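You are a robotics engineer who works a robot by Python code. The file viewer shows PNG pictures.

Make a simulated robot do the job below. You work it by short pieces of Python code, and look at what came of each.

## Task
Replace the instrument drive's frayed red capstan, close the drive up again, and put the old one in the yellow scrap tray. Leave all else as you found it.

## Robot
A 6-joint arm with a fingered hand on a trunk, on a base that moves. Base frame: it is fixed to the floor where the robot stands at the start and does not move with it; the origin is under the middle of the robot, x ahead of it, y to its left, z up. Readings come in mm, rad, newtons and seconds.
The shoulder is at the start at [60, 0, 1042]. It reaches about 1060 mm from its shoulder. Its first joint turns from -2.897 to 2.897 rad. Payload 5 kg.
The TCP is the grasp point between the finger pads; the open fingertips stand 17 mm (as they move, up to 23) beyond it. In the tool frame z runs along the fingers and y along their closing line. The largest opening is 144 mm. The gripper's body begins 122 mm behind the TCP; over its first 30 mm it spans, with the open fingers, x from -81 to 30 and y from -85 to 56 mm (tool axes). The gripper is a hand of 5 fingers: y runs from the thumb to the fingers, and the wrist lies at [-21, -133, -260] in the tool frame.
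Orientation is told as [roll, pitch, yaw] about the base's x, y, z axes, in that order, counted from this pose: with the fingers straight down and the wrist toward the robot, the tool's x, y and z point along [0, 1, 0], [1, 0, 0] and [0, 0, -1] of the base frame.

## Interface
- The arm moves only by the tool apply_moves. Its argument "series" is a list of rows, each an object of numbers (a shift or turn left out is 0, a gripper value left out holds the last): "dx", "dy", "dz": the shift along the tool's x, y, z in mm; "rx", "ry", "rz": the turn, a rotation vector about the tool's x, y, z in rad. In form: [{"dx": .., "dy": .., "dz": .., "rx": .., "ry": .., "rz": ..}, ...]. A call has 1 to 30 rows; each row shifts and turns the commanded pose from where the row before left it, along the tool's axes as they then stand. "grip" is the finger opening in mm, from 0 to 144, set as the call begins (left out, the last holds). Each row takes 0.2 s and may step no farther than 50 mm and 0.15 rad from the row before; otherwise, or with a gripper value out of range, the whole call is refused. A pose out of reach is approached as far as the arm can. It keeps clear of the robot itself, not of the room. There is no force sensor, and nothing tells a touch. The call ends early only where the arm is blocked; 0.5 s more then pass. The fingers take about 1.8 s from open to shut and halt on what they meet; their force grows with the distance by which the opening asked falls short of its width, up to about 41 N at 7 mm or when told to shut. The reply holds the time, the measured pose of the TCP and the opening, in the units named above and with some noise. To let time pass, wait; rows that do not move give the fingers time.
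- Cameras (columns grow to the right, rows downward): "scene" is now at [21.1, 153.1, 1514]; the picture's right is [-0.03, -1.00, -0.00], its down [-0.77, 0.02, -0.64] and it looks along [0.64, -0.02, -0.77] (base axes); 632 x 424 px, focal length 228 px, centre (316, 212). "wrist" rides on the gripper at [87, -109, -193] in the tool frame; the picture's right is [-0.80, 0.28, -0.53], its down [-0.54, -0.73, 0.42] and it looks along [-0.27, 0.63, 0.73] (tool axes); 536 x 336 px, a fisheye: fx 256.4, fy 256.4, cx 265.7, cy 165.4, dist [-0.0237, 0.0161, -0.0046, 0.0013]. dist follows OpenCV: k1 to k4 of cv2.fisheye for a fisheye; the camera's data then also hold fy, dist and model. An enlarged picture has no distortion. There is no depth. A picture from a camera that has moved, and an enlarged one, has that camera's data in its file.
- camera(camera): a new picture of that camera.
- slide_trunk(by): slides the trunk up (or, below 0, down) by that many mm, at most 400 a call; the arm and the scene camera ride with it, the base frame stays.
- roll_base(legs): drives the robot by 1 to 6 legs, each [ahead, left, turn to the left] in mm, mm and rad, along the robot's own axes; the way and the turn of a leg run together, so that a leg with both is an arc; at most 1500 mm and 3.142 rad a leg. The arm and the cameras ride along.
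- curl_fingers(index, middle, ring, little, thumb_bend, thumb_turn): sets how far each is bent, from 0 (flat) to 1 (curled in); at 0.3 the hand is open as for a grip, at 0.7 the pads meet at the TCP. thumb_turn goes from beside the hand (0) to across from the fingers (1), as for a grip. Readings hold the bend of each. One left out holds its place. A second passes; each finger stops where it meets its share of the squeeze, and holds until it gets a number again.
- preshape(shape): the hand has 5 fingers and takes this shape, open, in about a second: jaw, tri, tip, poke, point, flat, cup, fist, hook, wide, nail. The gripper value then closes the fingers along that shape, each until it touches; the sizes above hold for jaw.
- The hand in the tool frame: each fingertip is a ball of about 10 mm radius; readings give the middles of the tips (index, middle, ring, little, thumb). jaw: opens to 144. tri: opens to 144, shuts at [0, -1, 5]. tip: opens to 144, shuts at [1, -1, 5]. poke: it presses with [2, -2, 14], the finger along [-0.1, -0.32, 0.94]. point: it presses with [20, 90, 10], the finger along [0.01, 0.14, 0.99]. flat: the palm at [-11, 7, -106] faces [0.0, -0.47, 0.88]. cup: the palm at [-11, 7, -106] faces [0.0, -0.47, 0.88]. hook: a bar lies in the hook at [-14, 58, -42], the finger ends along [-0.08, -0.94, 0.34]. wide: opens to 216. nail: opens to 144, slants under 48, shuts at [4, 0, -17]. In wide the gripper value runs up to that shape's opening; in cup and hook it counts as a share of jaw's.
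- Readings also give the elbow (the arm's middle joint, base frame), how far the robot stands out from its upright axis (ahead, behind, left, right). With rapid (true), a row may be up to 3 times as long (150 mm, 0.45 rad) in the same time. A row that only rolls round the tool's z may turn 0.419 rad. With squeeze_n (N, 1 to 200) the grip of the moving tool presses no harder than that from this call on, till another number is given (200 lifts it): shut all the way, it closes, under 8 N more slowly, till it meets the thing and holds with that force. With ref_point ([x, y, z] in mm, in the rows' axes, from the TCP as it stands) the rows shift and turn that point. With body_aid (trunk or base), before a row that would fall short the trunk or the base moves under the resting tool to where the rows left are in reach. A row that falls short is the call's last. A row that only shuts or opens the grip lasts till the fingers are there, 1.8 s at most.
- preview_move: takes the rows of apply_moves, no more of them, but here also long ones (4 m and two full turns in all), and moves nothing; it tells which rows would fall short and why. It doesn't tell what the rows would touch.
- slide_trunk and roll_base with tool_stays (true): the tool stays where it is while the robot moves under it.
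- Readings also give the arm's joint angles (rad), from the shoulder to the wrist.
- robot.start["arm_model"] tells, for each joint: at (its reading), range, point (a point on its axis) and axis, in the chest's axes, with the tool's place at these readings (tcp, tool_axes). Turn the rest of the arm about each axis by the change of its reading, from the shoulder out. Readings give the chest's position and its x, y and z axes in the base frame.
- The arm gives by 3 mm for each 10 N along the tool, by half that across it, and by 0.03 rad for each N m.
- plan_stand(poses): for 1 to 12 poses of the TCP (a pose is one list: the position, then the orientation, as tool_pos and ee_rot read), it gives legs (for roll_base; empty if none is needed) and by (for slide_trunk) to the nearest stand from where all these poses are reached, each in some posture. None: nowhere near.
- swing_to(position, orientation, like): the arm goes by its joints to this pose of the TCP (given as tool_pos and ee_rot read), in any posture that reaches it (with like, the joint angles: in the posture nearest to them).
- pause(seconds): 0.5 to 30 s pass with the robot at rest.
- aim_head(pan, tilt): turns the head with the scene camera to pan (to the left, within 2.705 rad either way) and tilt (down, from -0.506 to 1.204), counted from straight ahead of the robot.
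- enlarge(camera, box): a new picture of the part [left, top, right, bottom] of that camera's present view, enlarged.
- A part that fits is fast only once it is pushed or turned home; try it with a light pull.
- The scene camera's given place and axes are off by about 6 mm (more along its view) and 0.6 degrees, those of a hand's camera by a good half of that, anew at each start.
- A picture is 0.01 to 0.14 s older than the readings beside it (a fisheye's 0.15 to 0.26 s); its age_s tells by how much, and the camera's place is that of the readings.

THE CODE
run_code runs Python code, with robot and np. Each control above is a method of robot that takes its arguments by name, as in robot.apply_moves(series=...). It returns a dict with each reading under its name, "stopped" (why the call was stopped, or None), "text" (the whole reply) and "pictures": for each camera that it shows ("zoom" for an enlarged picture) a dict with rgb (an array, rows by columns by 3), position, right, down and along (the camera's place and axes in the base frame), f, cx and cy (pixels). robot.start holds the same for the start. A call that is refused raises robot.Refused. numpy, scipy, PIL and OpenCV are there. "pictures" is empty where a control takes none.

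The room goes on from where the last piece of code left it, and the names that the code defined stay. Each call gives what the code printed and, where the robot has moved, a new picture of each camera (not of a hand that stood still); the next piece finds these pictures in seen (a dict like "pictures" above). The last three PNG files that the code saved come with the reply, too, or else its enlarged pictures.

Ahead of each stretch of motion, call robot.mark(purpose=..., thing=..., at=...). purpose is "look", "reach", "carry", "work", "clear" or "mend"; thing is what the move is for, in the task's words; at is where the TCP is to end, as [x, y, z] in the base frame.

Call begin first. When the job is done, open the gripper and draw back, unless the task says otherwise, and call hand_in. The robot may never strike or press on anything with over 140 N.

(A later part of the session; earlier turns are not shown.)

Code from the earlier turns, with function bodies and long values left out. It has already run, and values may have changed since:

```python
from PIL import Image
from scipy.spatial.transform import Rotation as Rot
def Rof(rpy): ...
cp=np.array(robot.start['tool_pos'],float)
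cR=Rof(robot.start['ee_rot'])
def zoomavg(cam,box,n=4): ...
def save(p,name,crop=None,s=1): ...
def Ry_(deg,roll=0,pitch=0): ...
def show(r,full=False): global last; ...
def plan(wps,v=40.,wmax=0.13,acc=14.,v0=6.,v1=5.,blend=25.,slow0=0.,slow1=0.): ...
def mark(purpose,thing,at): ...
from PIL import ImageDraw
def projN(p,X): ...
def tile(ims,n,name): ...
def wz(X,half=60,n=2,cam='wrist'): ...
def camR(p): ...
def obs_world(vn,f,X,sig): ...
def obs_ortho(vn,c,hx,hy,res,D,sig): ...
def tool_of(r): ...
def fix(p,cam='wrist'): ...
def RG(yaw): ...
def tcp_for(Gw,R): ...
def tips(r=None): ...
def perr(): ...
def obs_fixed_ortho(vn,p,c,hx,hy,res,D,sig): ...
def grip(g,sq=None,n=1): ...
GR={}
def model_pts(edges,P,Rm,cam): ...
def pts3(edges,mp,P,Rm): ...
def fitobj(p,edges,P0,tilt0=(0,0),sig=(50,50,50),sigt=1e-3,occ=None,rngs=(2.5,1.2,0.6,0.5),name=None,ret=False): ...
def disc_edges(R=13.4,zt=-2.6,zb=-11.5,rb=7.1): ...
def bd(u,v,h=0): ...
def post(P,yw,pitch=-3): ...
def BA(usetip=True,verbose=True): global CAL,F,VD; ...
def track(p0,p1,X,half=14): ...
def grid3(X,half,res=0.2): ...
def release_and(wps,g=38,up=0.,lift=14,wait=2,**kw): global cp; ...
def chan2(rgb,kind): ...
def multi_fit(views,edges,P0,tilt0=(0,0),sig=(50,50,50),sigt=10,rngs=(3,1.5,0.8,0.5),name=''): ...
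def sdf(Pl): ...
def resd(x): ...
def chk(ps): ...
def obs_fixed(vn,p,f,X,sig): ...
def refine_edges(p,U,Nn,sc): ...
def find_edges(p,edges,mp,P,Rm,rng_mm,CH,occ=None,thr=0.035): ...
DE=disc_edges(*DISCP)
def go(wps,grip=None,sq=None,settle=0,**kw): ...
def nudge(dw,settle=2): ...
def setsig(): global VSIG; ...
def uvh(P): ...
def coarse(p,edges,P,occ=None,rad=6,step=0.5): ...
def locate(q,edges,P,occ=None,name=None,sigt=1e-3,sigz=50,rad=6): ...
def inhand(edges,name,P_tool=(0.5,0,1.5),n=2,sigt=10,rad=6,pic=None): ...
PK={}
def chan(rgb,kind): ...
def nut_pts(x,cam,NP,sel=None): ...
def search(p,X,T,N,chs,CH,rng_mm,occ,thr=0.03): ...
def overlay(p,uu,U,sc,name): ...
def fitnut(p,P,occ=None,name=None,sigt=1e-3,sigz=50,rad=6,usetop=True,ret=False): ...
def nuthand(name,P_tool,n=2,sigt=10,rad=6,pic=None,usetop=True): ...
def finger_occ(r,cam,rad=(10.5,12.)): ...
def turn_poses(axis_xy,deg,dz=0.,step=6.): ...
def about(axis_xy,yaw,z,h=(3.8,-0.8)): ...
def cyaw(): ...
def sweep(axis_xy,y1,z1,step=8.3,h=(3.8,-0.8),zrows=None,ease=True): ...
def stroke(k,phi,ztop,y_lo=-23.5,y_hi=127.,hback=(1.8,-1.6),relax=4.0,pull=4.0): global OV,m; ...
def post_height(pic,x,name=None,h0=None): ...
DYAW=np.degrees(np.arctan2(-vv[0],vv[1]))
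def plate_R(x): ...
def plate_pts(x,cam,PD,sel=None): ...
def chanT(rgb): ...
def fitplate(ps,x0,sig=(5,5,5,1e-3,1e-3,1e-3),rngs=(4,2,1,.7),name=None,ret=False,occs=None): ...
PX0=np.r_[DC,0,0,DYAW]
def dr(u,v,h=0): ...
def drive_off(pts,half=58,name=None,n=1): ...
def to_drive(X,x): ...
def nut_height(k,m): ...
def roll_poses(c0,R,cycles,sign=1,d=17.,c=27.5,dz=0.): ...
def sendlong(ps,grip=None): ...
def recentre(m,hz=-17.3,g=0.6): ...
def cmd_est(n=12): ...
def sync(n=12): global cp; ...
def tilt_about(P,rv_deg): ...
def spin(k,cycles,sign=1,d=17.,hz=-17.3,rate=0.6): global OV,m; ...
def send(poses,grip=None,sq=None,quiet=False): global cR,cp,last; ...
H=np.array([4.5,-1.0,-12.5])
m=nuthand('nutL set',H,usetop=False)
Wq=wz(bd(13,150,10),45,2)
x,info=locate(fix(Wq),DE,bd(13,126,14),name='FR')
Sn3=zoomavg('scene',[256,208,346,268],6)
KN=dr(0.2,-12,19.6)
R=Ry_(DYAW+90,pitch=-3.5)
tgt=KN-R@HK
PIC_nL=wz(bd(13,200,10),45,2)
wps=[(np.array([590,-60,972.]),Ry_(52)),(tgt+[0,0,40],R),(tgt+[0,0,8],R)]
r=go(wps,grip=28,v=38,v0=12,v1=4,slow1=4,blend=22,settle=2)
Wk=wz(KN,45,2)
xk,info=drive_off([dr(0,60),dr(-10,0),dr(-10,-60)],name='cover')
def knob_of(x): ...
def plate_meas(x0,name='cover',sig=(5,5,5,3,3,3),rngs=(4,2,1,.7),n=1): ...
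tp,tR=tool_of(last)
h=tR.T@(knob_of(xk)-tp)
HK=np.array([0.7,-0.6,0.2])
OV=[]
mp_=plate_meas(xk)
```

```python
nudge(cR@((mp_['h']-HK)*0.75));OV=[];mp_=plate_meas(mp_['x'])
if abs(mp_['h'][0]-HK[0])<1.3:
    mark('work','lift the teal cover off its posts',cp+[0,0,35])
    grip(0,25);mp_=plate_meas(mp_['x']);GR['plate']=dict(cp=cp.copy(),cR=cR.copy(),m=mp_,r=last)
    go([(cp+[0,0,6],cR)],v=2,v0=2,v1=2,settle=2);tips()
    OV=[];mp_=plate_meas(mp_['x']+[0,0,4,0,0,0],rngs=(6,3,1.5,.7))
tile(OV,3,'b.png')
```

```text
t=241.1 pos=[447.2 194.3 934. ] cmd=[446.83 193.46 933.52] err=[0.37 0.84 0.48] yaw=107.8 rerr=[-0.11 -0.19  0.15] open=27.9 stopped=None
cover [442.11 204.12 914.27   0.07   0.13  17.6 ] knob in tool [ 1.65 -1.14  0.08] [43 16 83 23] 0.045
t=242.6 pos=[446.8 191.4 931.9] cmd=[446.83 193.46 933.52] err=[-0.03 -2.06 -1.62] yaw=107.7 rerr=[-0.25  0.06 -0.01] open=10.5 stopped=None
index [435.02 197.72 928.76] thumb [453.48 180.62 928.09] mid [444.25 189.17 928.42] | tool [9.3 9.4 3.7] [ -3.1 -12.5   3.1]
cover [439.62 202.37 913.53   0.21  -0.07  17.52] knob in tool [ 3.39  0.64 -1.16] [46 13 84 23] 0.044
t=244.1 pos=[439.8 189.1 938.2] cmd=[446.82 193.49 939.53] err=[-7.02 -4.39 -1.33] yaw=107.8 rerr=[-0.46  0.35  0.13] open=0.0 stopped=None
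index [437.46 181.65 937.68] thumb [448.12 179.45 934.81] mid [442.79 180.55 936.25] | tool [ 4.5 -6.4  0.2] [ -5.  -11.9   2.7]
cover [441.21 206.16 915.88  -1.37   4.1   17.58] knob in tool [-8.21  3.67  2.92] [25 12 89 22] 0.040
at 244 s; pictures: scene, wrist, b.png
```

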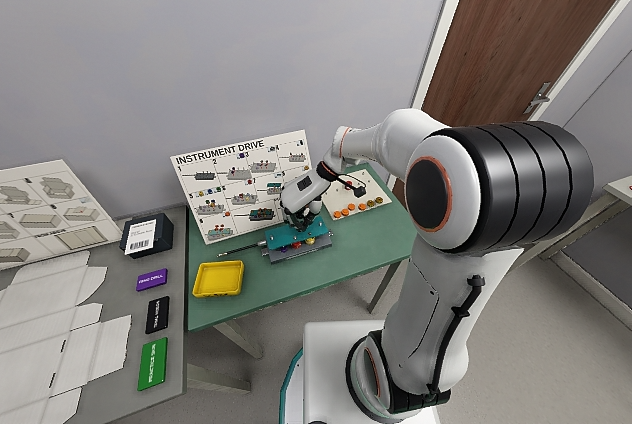

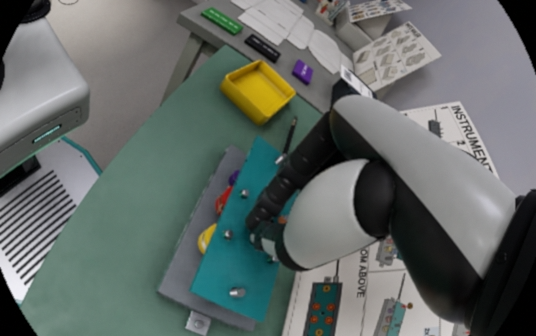

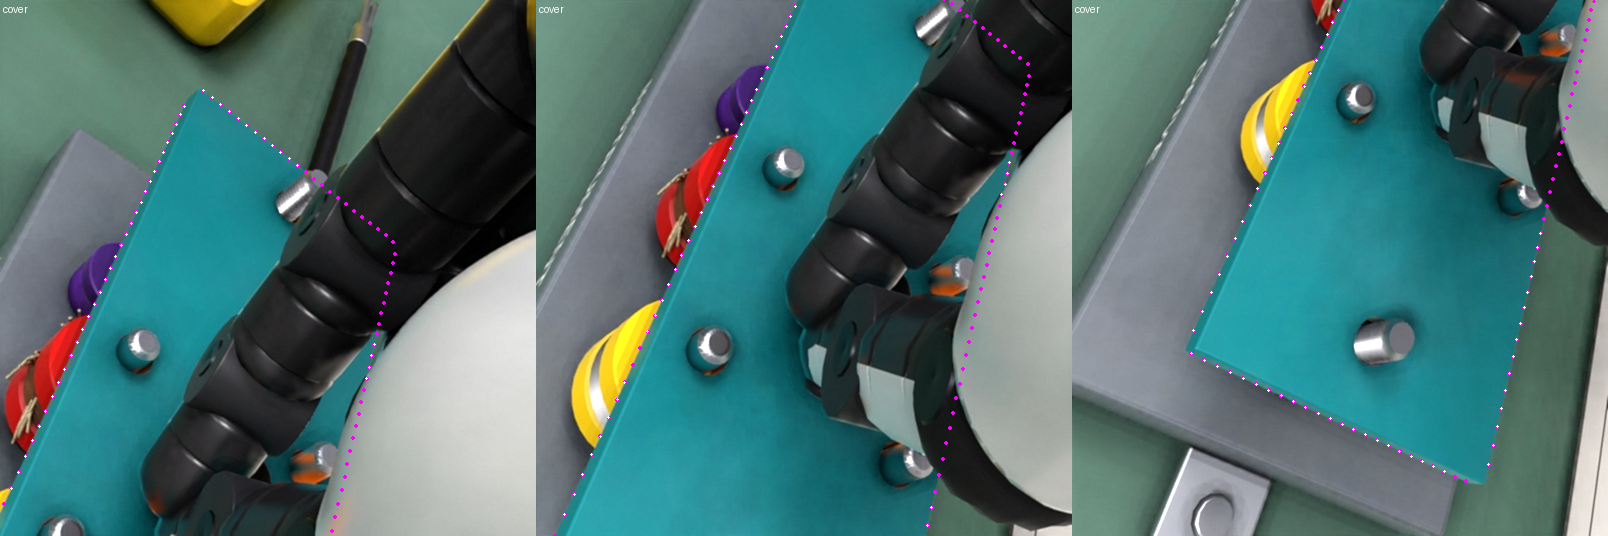

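```python
mark('mend','grip the knob of the teal cover anew, more lightly',GR['plate']['cp'])
send([(cp+[-3,-1,-2],cR),(cp+[-5,-1.5,-4],cR)],sq=8)
send([(cp,cR)]*3,grip=28);tips()
go([(GR['plate']['cp']+cR@np.array([0.4,0,0]),cR)],v=3,v0=3,v1=2,settle=2);tips();sync()
OV=[];mp_=plate_meas(PX0);tile(OV,3,'b.png')
```

```text
t=245.0 pos=[440.4 188.9 936.7] cmd=[441.85 191.96 935.53] err=[-1.45 -3.06  1.17] yaw=107.8 rerr=[-0.32 -0.08  0.1 ] open=0.0 stopped=None
t=246.4 pos=[442.9 191.  935.4] cmd=[441.85 191.96 935.53] err=[ 1.05 -0.96 -0.13] yaw=107.8 rerr=[-0.2  -0.1   0.15] open=27.6 stopped=None
index [434.38 214.23 930.5 ] thumb [451.01 167.42 929.97] mid [442.7  190.82 930.24] | tool [ 1.  24.4  6.3] [ -0.5 -25.2   4. ]
t=247.4 pos=[447.8 193.6 932.5] cmd=[446.45 193.34 933.52] err=[ 1.35  0.26 -1.02] yaw=107.8 rerr=[-0.2  -0.1   0.15] open=27.7 stopped=None
index [439.28 216.83 927.6 ] thumb [455.91 170.02 927.07] mid [447.6  193.42 927.34] | tool [ 1.  24.4  6.3] [ -0.5 -25.2   4. ]
  sync [-0.17 -0.    0.63]
cover [442.9  206.9  914.75   0.12   0.04  17.39] knob in tool [ 0.48  2.22 -1.7 ] [25 14 83 23] 0.039
at 247 s; pictures: scene, wrist, b.png
```

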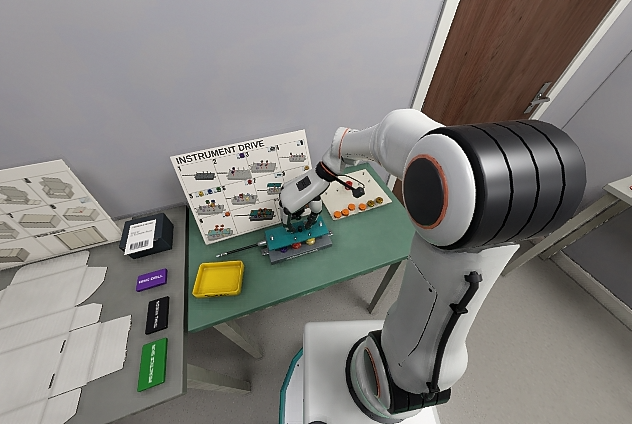

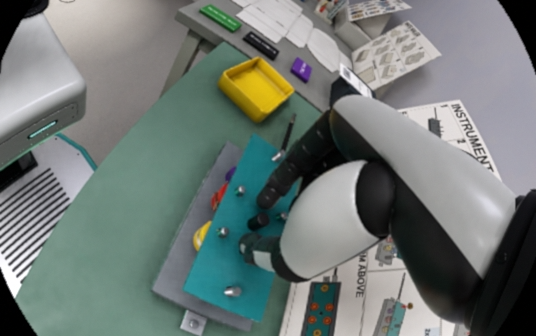

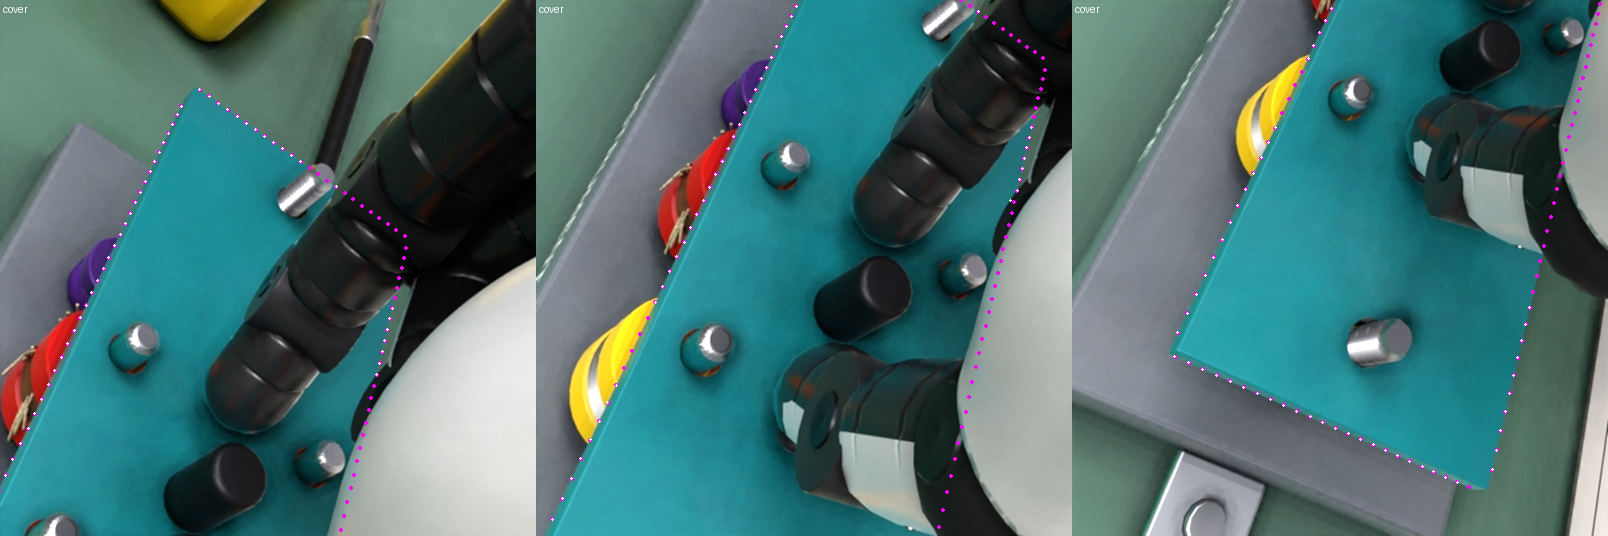

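```python
import inspect
print(cp, cyaw())
```

```text
[446.28 193.34 934.15] 107.67581081985821
at 247 s; pictures: none, as the robot has not moved
```

```python
OV.clear()
mp_=plate_meas(mp_['x'],n=2)
tips()
print(last['text'])
pk=wz(knob_of(mp_['x']),45,2)
ps_=zoomavg('scene',[256,208,346,268],2)
save(pk['rgb'],'a.png') if False else None
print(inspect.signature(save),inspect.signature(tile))
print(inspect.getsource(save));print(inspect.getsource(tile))
```

```text
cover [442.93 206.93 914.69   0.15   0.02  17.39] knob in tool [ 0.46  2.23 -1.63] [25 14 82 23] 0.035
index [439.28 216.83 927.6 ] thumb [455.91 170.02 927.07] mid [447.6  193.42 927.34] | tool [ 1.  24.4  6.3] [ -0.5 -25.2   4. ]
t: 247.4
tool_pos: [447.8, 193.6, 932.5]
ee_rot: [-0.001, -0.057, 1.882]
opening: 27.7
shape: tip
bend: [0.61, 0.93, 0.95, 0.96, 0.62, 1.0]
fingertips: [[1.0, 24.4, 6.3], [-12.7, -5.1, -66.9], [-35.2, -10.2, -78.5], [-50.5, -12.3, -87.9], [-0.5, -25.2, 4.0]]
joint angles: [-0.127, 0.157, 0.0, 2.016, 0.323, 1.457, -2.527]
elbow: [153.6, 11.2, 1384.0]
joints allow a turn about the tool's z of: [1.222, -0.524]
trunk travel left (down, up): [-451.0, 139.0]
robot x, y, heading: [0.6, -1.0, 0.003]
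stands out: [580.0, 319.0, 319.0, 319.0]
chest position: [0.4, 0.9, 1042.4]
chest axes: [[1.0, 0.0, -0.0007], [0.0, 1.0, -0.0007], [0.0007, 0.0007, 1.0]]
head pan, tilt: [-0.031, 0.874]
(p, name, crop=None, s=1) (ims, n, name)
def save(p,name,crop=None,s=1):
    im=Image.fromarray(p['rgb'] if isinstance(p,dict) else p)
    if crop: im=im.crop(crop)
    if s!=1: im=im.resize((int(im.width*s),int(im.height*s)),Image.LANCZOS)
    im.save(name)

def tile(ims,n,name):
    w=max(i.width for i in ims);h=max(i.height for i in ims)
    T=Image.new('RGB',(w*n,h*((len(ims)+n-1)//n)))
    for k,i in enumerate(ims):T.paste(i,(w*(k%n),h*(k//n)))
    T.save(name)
at 247 s; pictures: 835_zoom.png, 836_zoom.png, 837_zoom.png
```

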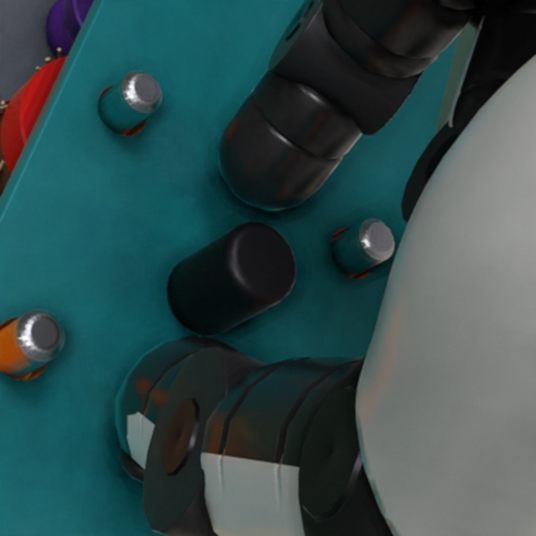

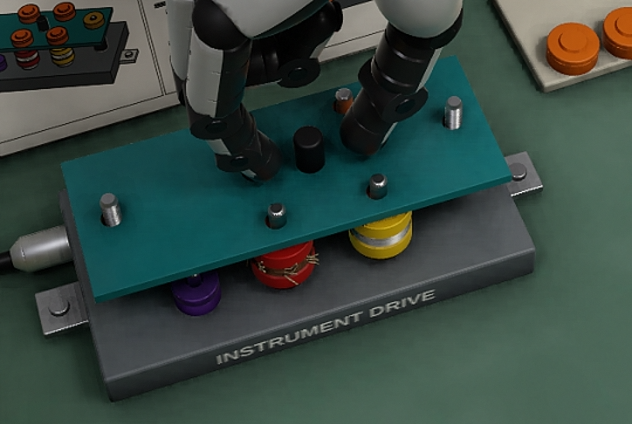

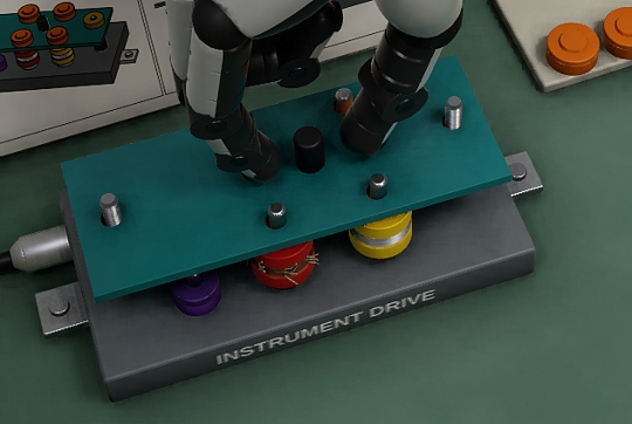

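```python
mark('reach','cover knob',cp+cR@np.array([0,2,0])+[0,0,1.2])
tgt=cp+cR@np.array([-0.1,2.0,0])+np.array([0,0,1.0])
send([(tgt,cR)]*2,grip=0,sq=8)
if last['opening']>16: send([(cp,cR)]*2)
tips();print(last['opening'])
OV.clear();mp2=plate_meas(mp_['x'],n=2)
pk=wz(knob_of(mp2['x']),45,2);ps_=zoomavg('scene',[256,208,346,268],2)
save(pk,'a.png');save(ps_,'b.png')
```

```text
t=248.3 pos=[446.4 195.3 934.9] cmd=[445.76 195.31 935.28] err=[ 0.64 -0.01 -0.38] yaw=107.8 rerr=[-0.2  -0.1   0.15] open=6.7 stopped=None
index [441.67 207.4  928.83] thumb [452.12 177.21 930.41] mid [446.9  192.3  929.62] | tool [ 0.8 12.6  6.8] [  0.1 -19.2   3.4]
6.7
cover [442.89 207.48 914.2    0.18  -0.34  17.39] knob in tool [-0.37  0.58  1.15] [23 14 84 23] 0.050
at 248 s; pictures: scene, wrist, a.png, b.png
```

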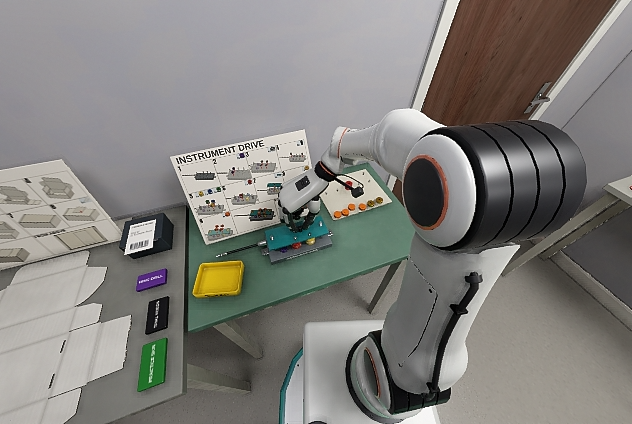

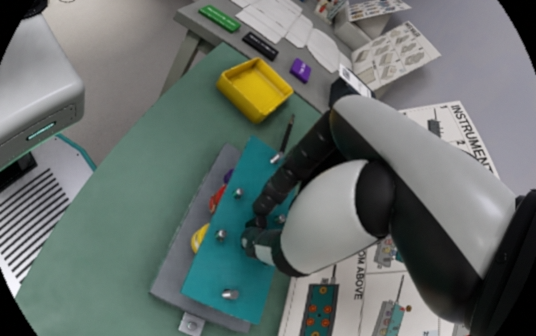

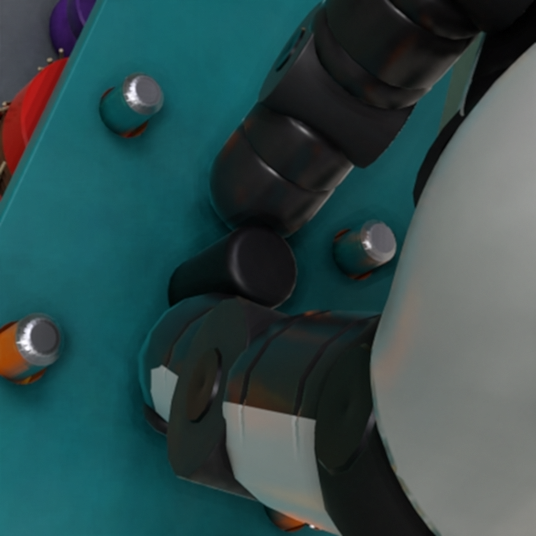

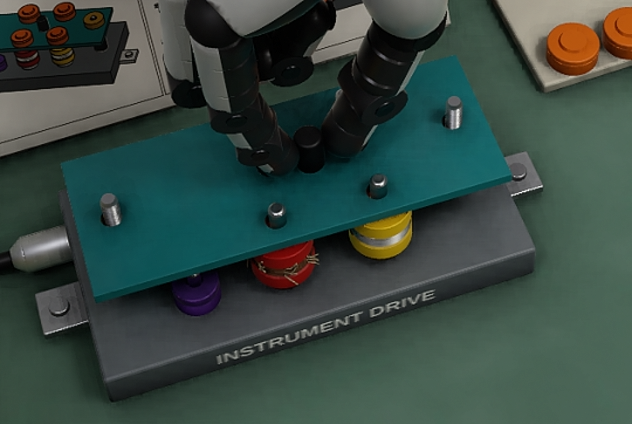

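```python
r=robot.camera(camera='wrist');print(r['text'])
OV.clear();mp2=plate_meas(mp_['x'],n=2)
pk=wz(knob_of(mp2['x']),30,2);ps_=zoomavg('scene',[284,216,318,239],2)
save(pk,'a.png');save(ps_,'b.png')
```

```text
taken
cover [442.89 207.48 914.21   0.17  -0.32  17.39] knob in tool [-0.37  0.58  1.14] [23 14 84 23] 0.047
at 248 s; pictures: a.png, b.png
```

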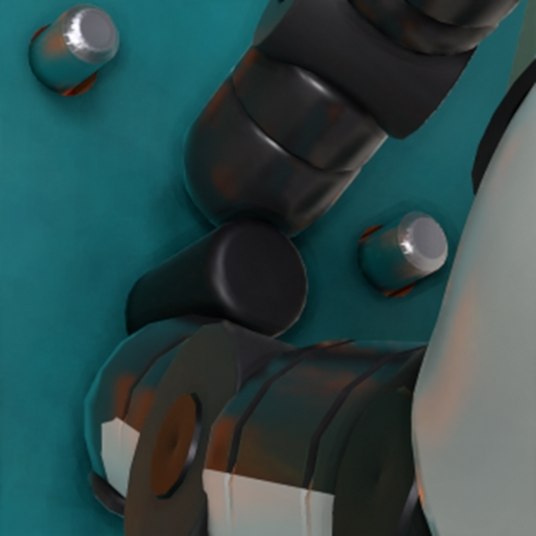

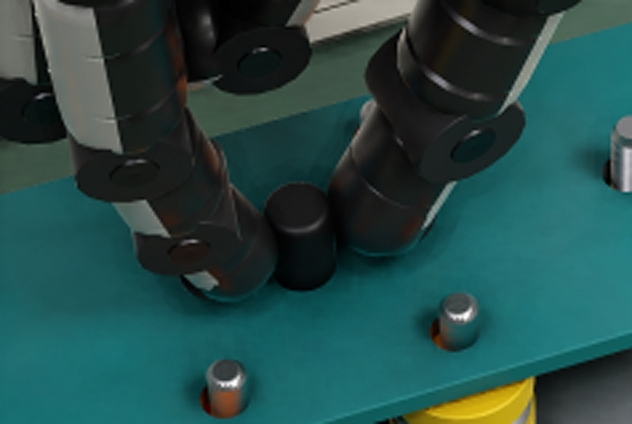

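```python
CP_COVER=cp.copy();CR_COVER=cR.copy();mpG=mp2
ref_cov_grip=dict(w=mp2['ps'],tool=tool_of(last))
mark('carry','cover',[447,-57,878])
sh=cR@np.array([0,-0.7,0])
ps=[(cp+sh*min(1,(k+1)/2)+[0,0,z],cR) for k,z in enumerate([1,2.5,4.5,6.5,8,8,8])]
send(ps);tips();print(last['opening'])
x0=mp2['x'].copy();x0[2]+=7.5
OV.clear();mp3=plate_meas(x0,n=2)
pk=wz(knob_of(mp3['x']),45,2);ps_=zoomavg('scene',[256,208,346,268],2)
save(pk,'a.png');save(ps_,'b.png');tile(OV,3,'c.png')
```

```text
t=249.8 pos=[446.2 195.5 941.7] cmd=[445.96 194.65 943.25] err=[ 0.24  0.85 -1.55] yaw=107.8 rerr=[-0.2  -0.1   0.15] open=8.8 stopped=None
index [440.68 208.09 937.27] thumb [451.81 179.71 936.84] mid [446.25 193.9  937.05] | tool [ 1.4 13.4  5.2] [ -0.5 -17.    3.9]
8.8
cover [444.12 205.53 919.87  -3.6   -0.59  17.52] knob in tool [-1.42 -0.64  1.49] [45 18 92 23] 0.050
at 250 s; pictures: scene, wrist, a.png, b.png, c.png
```

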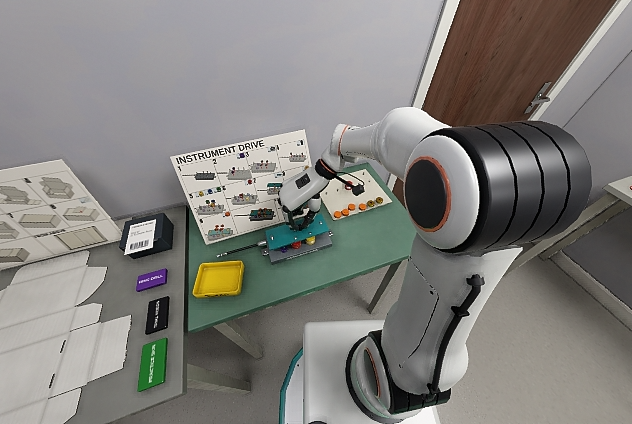

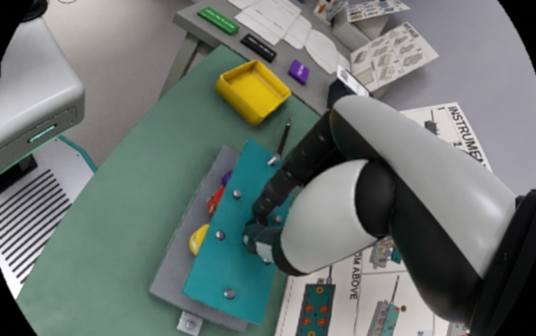

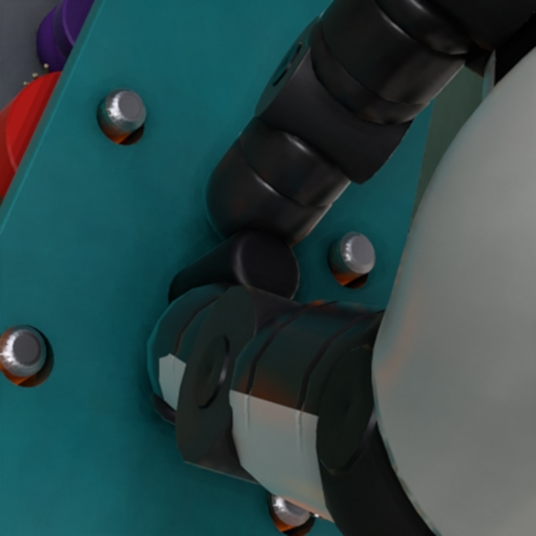

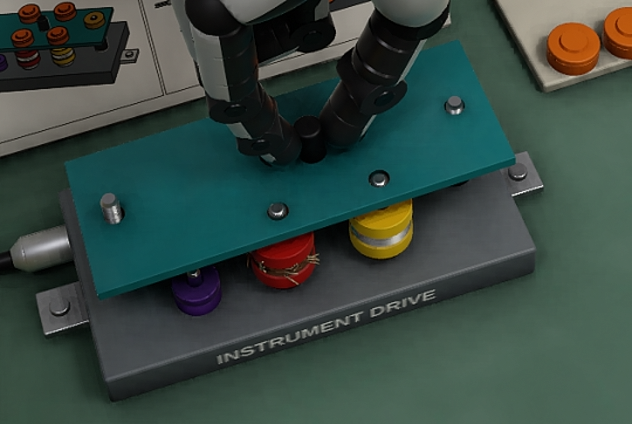

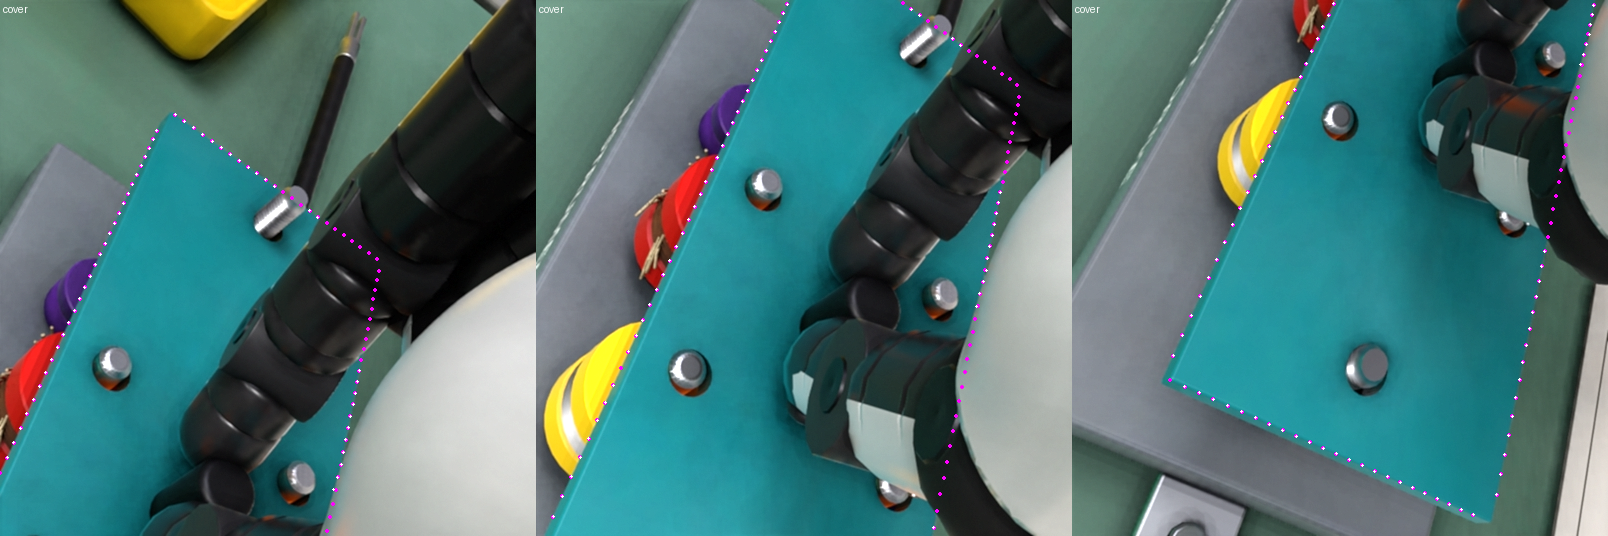

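```python
U_=np.array([np.cos(np.radians(DYAW)),np.sin(np.radians(DYAW)),0]);V_=np.array([-U_[1],U_[0],0])
def rot_about(p,R,P,rv):
    Q=Rot.from_rotvec(np.radians(rv)).as_matrix();return P+Q@(p-P),Q@R
Pp=cp+cR@np.array([0,-2,16.])   # about the plate level, so the plate is not shifted sideways
ps=[rot_about(cp,cR,Pp,U_*a) for a in (1.5,3,4,4,4)]
send(ps);tips();print(last['opening'])
x0=mp3['x'].copy();x0[3]+=3
OV.clear();mp4=plate_meas(x0,n=2)
pk=wz(knob_of(mp4['x']),45,2);ps_=zoomavg('scene',[256,208,346,268],2)
save(pk,'a.png');save(ps_,'b.png');tile(OV,3,'c.png')
```

```text
t=251.1 pos=[446.8 193.2 942.7] cmd=[446.3  193.6  943.26] err=[ 0.5  -0.4  -0.56] yaw=107.7 rerr=[ 0.08 -0.01 -0.02] open=8.9 stopped=None
index [441.23 206.09 939.31] thumb [452.24 177.78 936.6 ] mid [446.74 191.94 937.95] | tool [ 1.4 13.4  5.2] [ -0.5 -17.    3.9]
8.9
cover [443.15 205.62 922.59  -0.39   0.67  17.5 ] knob in tool [-0.72  0.93  0.61] [42 16 93 16] 0.043
at 251 s; pictures: scene, wrist, a.png, b.png, c.png
```

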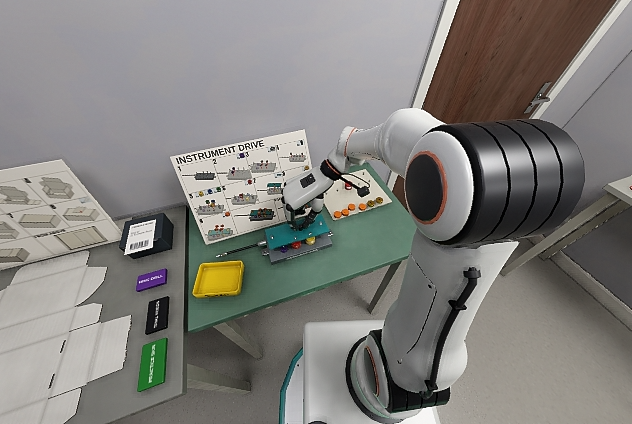

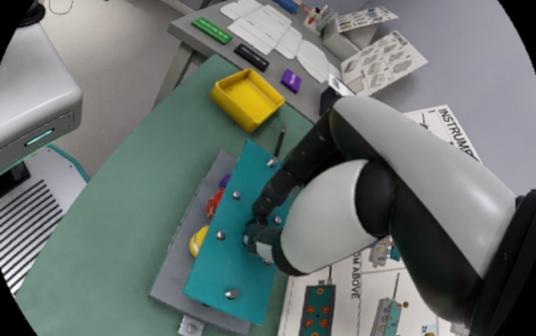

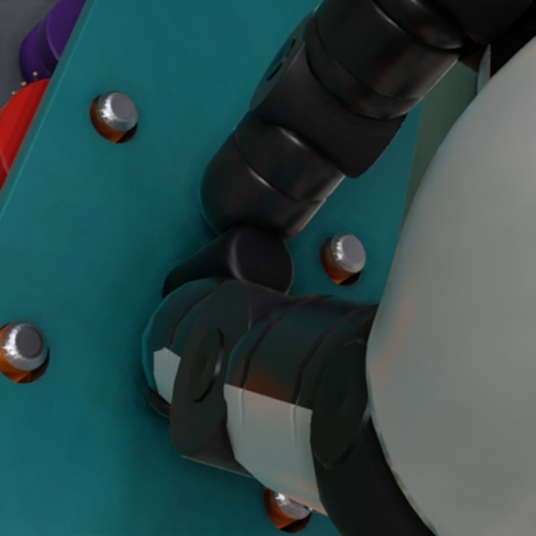

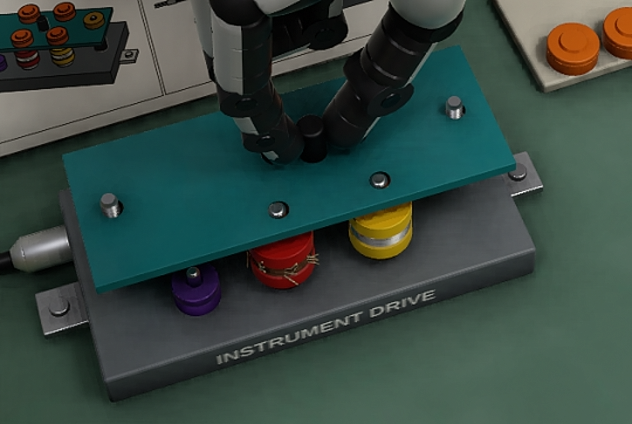

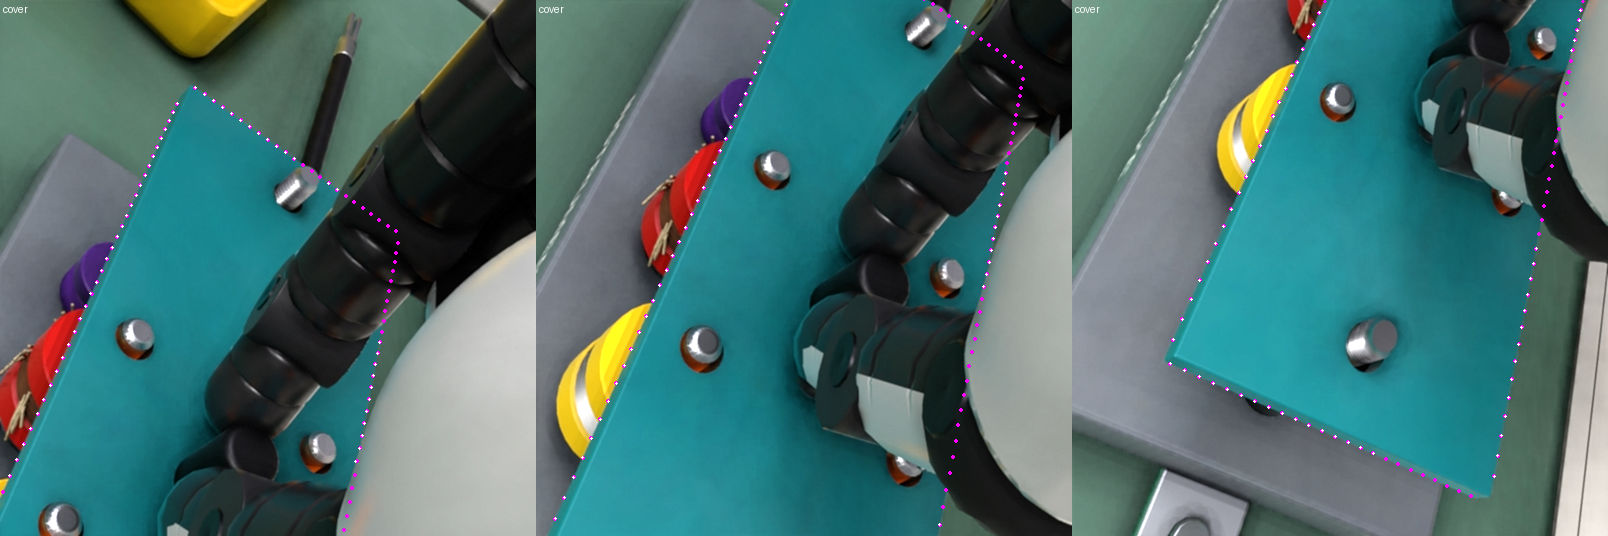

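```python
LV8=dict(cp=cp.copy(),cR=cR.copy(),tool=tool_of(last),x=mp4['x'].copy(),ps=mp4['ps'],scene=ps_)
sh=V_*0.5
ps=[(cp+sh+[0,0,z],cR) for z in [2,4.5,7,9.5,12,14.5,17,20,23,23,23]]
send(ps);tips();print(last['opening'])
x0=mp4['x'].copy();x0[2]+=23
OV.clear();mp5=plate_meas(x0,n=2)
ps_=zoomavg('scene',[250,200,352,268],2)
save(ps_,'b.png');tile(OV,3,'c.png')
LV31=dict(cp=cp.copy(),cR=cR.copy(),tool=tool_of(last),x=mp5['x'].copy(),ps=mp5['ps'],scene=ps_,m=mp5)
```

```text
t=253.3 pos=[446.3 193.5 966.1] cmd=[446.14 194.08 966.22] err=[ 0.16 -0.58 -0.12] yaw=107.7 rerr=[ 0.08 -0.01 -0.02] open=9.0 stopped=None
index [440.73 206.39 962.71] thumb [451.74 178.08 960.  ] mid [446.24 192.24 961.35] | tool [ 1.4 13.4  5.2] [ -0.5 -17.    3.9]
9.0
cover [444.38 205.2  946.49  -0.86   1.04  18.47] knob in tool [-2.51 -0.08 -0.09] [47 25 94 12] 0.042
at 253 s; pictures: scene, wrist, b.png, c.png
```

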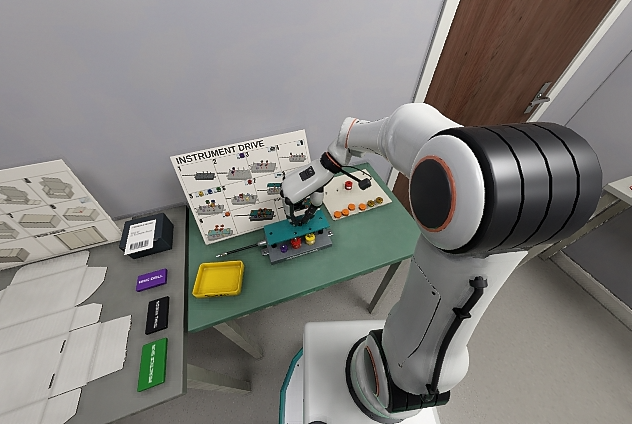

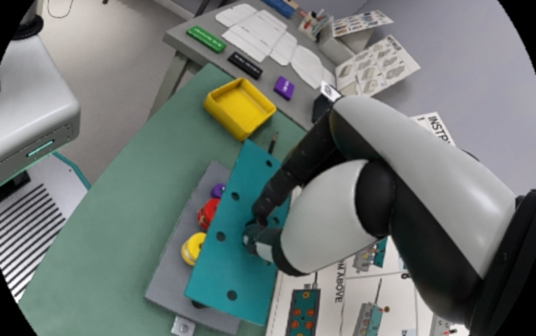

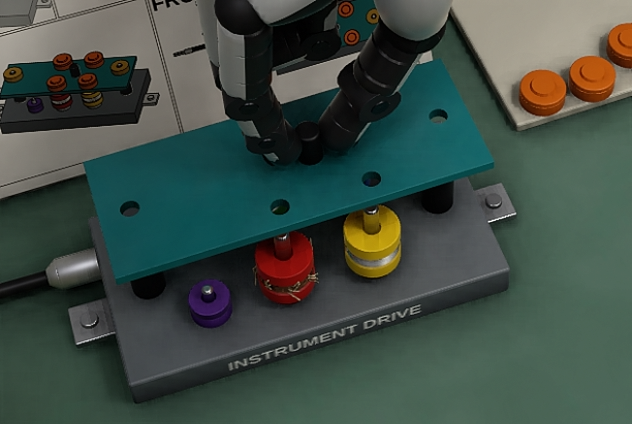

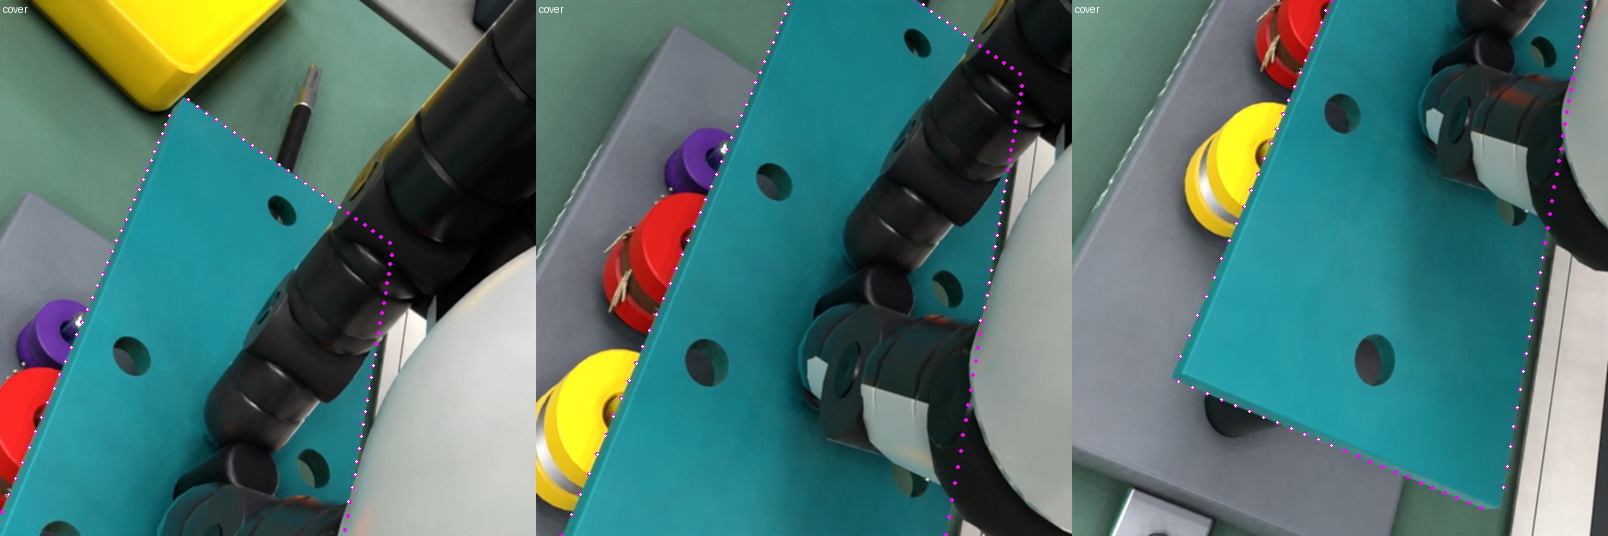

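```python
pt=fix(zoomavg('scene',[280,170,430,290],2))
kn=dr(-75,-250,0);print(kn)
im=Image.fromarray(pt['rgb']);d=ImageDraw.Draw(im)
for yaw,col in((17.65,'red'),(10,'blue')):
    Rz=Rot.from_euler('z',np.radians(yaw)).as_matrix()
    c=np.array([kn[0],kn[1],852.])+Rz@np.array([0,12,0])
    Q=np.array([c+Rz@np.array([a*38,b*98,0]) for a,b in((1,1),(1,-1),(-1,-1),(-1,1),(1,1))])
    d.line([tuple(q) for q in projN(pt,Q)],fill=col,width=1)
im.save('a.png')
for dy in (0,-5,-10):
    Q=Rot.from_euler('z',np.radians(dy)).as_matrix()
    ps=plan([([440,60,966],Rot.from_euler('z',np.radians(dy/2)).as_matrix()@cR),([447,-57,950],Q@cR),([447,-57,880],Q@cR)],v=25)
    chk(ps)
```

```text
[447.14 -56.84 914.43]
rows 14 q4max 1.99 q6min 1.58 maxstep [0.05 0.04 0.   0.03 0.04 0.06 0.05] end [ 0.43  0.38  0.    1.9   0.    1.76 -3.09]
rows 14 q4max 2.00 q6min 1.58 maxstep [0.06 0.04 0.   0.03 0.04 0.06 0.05] end [ 0.45  0.35  0.    1.94  0.06  1.72 -3.03]
rows 14 q4max 2.02 q6min 1.58 maxstep [0.06 0.04 0.   0.02 0.03 0.06 0.04] end [ 0.47  0.33  0.    1.97  0.12  1.67 -2.97]
at 253 s; pictures: a.png
```

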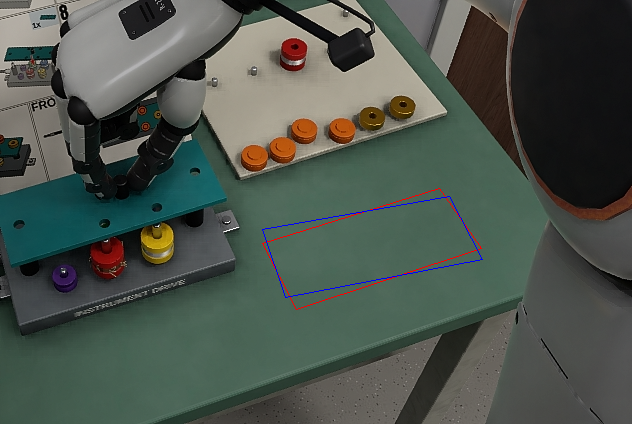

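```python
def Rz_(d): return Rot.from_euler('z',np.radians(d)).as_matrix()
R0=cR.copy()
wps=[([445,150,972],Rz_(-2)@R0),([446,-15,968],Rz_(-11)@R0),([447,-57,935],Rz_(-13)@R0),([447,-57,884],Rz_(-13)@R0)]
ps=plan(wps,v=26,acc=6,v0=4,v1=4,blend=30);chk(ps)
mark('carry','cover',[447,-57,878])
send(ps+[ps[-1]]*2);tips()
tp,tR=tool_of(last)
def plate_from_hand(m):
    tp,tR=tool_of(last);Rw=tR@m['Rt'];yaw=np.arctan2(Rw[1,0],Rw[0,0]);rv=Rot.from_matrix(Rw@Rz_(np.degrees(yaw)).T).as_rotvec()
    return np.r_[tp+tR@m['pt'],np.degrees(rv[:2]),np.degrees(yaw)]
OV.clear();mp6=plate_meas(plate_from_hand(mp5),n=2)
ps_=zoomavg('scene',[325,205,415,265],2)
save(ps_,'b.png');tile(OV,3,'c.png')
```

```text
rows 16 q4max 2.01 q6min 1.58 maxstep [0.06 0.04 0.   0.01 0.03 0.04 0.03] end [ 0.48  0.31  0.    1.99  0.15  1.64 -2.94]
t=257.0 pos=[448.6 -57.9 884.8] cmd=[446.97 -57.05 883.99] err=[ 1.63 -0.85  0.81] yaw=94.6 rerr=[  5.83  -6.47 107.44] open=9.0 stopped=None
index [436.9  -63.8  879.13] thumb [465.08 -50.86 879.89] mid [450.99 -57.33 879.51] | tool [ 1.7 12.5  6.7] [  0.4 -18.3   3.2]
numpy/_core/fromnumeric.py:3860: RuntimeWarning: Mean of empty slice.
  return _methods._mean(a, axis=axis, dtype=dtype,
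numpy/_core/_methods.py:144: RuntimeWarning: invalid value encountered in scalar divide
  ret = ret.dtype.type(ret / rcount)
cover [436.85 -58.2  865.12   6.5   -0.23 113.18] knob in tool [-2.54 -0.08 -0.08] [0 0 0 0] nan
Traceback (most recent call last):
  File "code99", line 13, in <module>
    save(ps_,'b.png');tile(OV,3,'c.png')
                      ~~~~^^^^^^^^^^^^^^
  File "code10", line 35, in tile
    w=max(i.width for i in ims);h=max(i.height for i in ims)
ValueError: max() iterable argument is empty
at 257 s; pictures: scene, wrist, b.png
```

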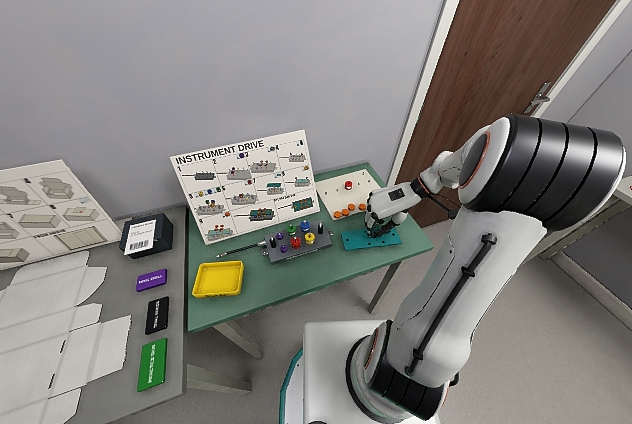

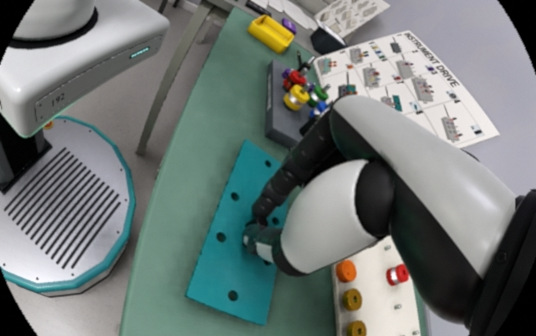

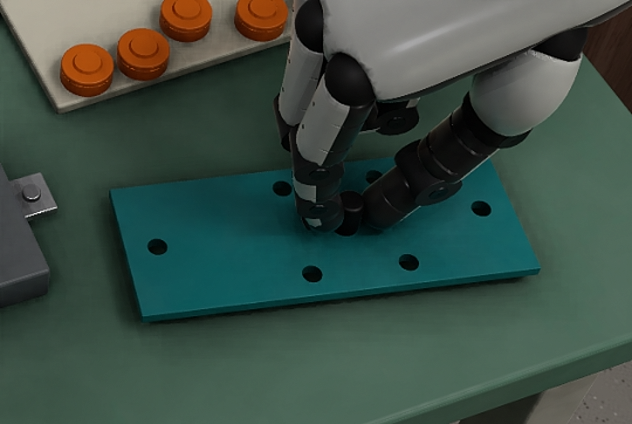

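```python
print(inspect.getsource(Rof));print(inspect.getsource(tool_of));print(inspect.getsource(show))
R0=np.array([[0.,1,0],[1,0,0],[0,0,-1]])
show(last);tips()
OV.clear();mp6=plate_meas(plate_from_hand(mp5),n=2)
tile(OV,3,'c.png')
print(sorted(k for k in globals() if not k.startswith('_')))
```

```text
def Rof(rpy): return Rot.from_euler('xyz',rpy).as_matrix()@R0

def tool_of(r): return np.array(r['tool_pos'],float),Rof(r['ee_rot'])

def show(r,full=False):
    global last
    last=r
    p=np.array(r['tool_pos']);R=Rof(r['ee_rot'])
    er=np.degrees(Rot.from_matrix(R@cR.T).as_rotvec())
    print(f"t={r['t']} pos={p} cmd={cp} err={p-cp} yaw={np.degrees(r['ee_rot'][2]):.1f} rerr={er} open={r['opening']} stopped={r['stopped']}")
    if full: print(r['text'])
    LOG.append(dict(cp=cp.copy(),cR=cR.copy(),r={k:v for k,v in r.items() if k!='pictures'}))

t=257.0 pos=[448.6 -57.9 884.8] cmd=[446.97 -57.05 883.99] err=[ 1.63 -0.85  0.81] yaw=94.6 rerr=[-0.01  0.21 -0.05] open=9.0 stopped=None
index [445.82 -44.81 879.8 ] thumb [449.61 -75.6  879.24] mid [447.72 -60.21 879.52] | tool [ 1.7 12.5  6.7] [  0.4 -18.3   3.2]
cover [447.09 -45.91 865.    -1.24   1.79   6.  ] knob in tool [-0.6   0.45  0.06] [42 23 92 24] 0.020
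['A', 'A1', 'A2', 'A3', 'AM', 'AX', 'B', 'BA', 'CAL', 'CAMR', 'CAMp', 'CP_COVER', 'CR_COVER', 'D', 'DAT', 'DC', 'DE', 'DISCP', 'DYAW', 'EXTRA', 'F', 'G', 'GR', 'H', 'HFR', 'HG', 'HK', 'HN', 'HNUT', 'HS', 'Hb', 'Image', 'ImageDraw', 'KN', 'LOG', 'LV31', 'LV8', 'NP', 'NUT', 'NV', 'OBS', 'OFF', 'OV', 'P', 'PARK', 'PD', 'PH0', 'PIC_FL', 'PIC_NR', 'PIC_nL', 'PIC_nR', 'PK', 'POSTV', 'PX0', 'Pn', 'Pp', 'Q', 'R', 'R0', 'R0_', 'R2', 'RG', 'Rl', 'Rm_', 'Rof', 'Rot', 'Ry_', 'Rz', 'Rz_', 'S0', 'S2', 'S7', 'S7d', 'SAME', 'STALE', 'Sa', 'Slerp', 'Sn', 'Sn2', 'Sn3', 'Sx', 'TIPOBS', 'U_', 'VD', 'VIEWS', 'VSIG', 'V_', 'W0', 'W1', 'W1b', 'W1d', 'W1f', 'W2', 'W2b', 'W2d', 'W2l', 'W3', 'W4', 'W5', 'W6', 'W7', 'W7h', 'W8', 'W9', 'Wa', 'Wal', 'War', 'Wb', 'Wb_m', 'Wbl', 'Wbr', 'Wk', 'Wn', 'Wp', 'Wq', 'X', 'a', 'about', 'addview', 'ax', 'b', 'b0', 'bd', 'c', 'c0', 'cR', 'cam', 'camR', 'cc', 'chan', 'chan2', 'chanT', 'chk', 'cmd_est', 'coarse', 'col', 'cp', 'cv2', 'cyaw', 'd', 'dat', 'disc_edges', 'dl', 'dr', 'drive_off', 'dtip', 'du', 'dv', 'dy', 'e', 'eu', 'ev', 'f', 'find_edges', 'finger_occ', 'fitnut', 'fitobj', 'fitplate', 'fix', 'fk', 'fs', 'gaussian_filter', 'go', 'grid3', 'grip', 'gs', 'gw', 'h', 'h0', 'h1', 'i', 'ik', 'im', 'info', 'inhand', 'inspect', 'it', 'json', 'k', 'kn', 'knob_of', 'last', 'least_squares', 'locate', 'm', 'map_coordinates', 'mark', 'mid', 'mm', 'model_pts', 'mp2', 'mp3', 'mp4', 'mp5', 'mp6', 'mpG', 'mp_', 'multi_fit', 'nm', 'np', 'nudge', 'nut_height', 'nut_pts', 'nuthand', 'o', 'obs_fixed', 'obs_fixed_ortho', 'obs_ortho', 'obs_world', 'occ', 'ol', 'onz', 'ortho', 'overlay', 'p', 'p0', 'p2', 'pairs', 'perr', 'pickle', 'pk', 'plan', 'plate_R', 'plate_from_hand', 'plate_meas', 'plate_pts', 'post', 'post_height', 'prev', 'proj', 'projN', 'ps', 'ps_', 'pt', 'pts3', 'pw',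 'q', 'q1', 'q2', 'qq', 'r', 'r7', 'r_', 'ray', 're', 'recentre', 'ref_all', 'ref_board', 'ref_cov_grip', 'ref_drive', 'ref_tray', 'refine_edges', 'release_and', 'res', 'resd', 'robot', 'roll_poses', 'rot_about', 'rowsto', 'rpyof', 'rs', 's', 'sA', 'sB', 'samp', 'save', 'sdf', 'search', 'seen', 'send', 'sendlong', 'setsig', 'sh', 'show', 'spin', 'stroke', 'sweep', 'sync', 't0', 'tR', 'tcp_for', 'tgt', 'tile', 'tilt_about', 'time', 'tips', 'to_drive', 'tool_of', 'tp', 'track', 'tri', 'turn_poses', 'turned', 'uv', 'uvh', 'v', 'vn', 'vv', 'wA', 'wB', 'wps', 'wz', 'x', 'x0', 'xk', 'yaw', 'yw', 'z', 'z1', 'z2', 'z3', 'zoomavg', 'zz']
at 257 s; pictures: c.png
```

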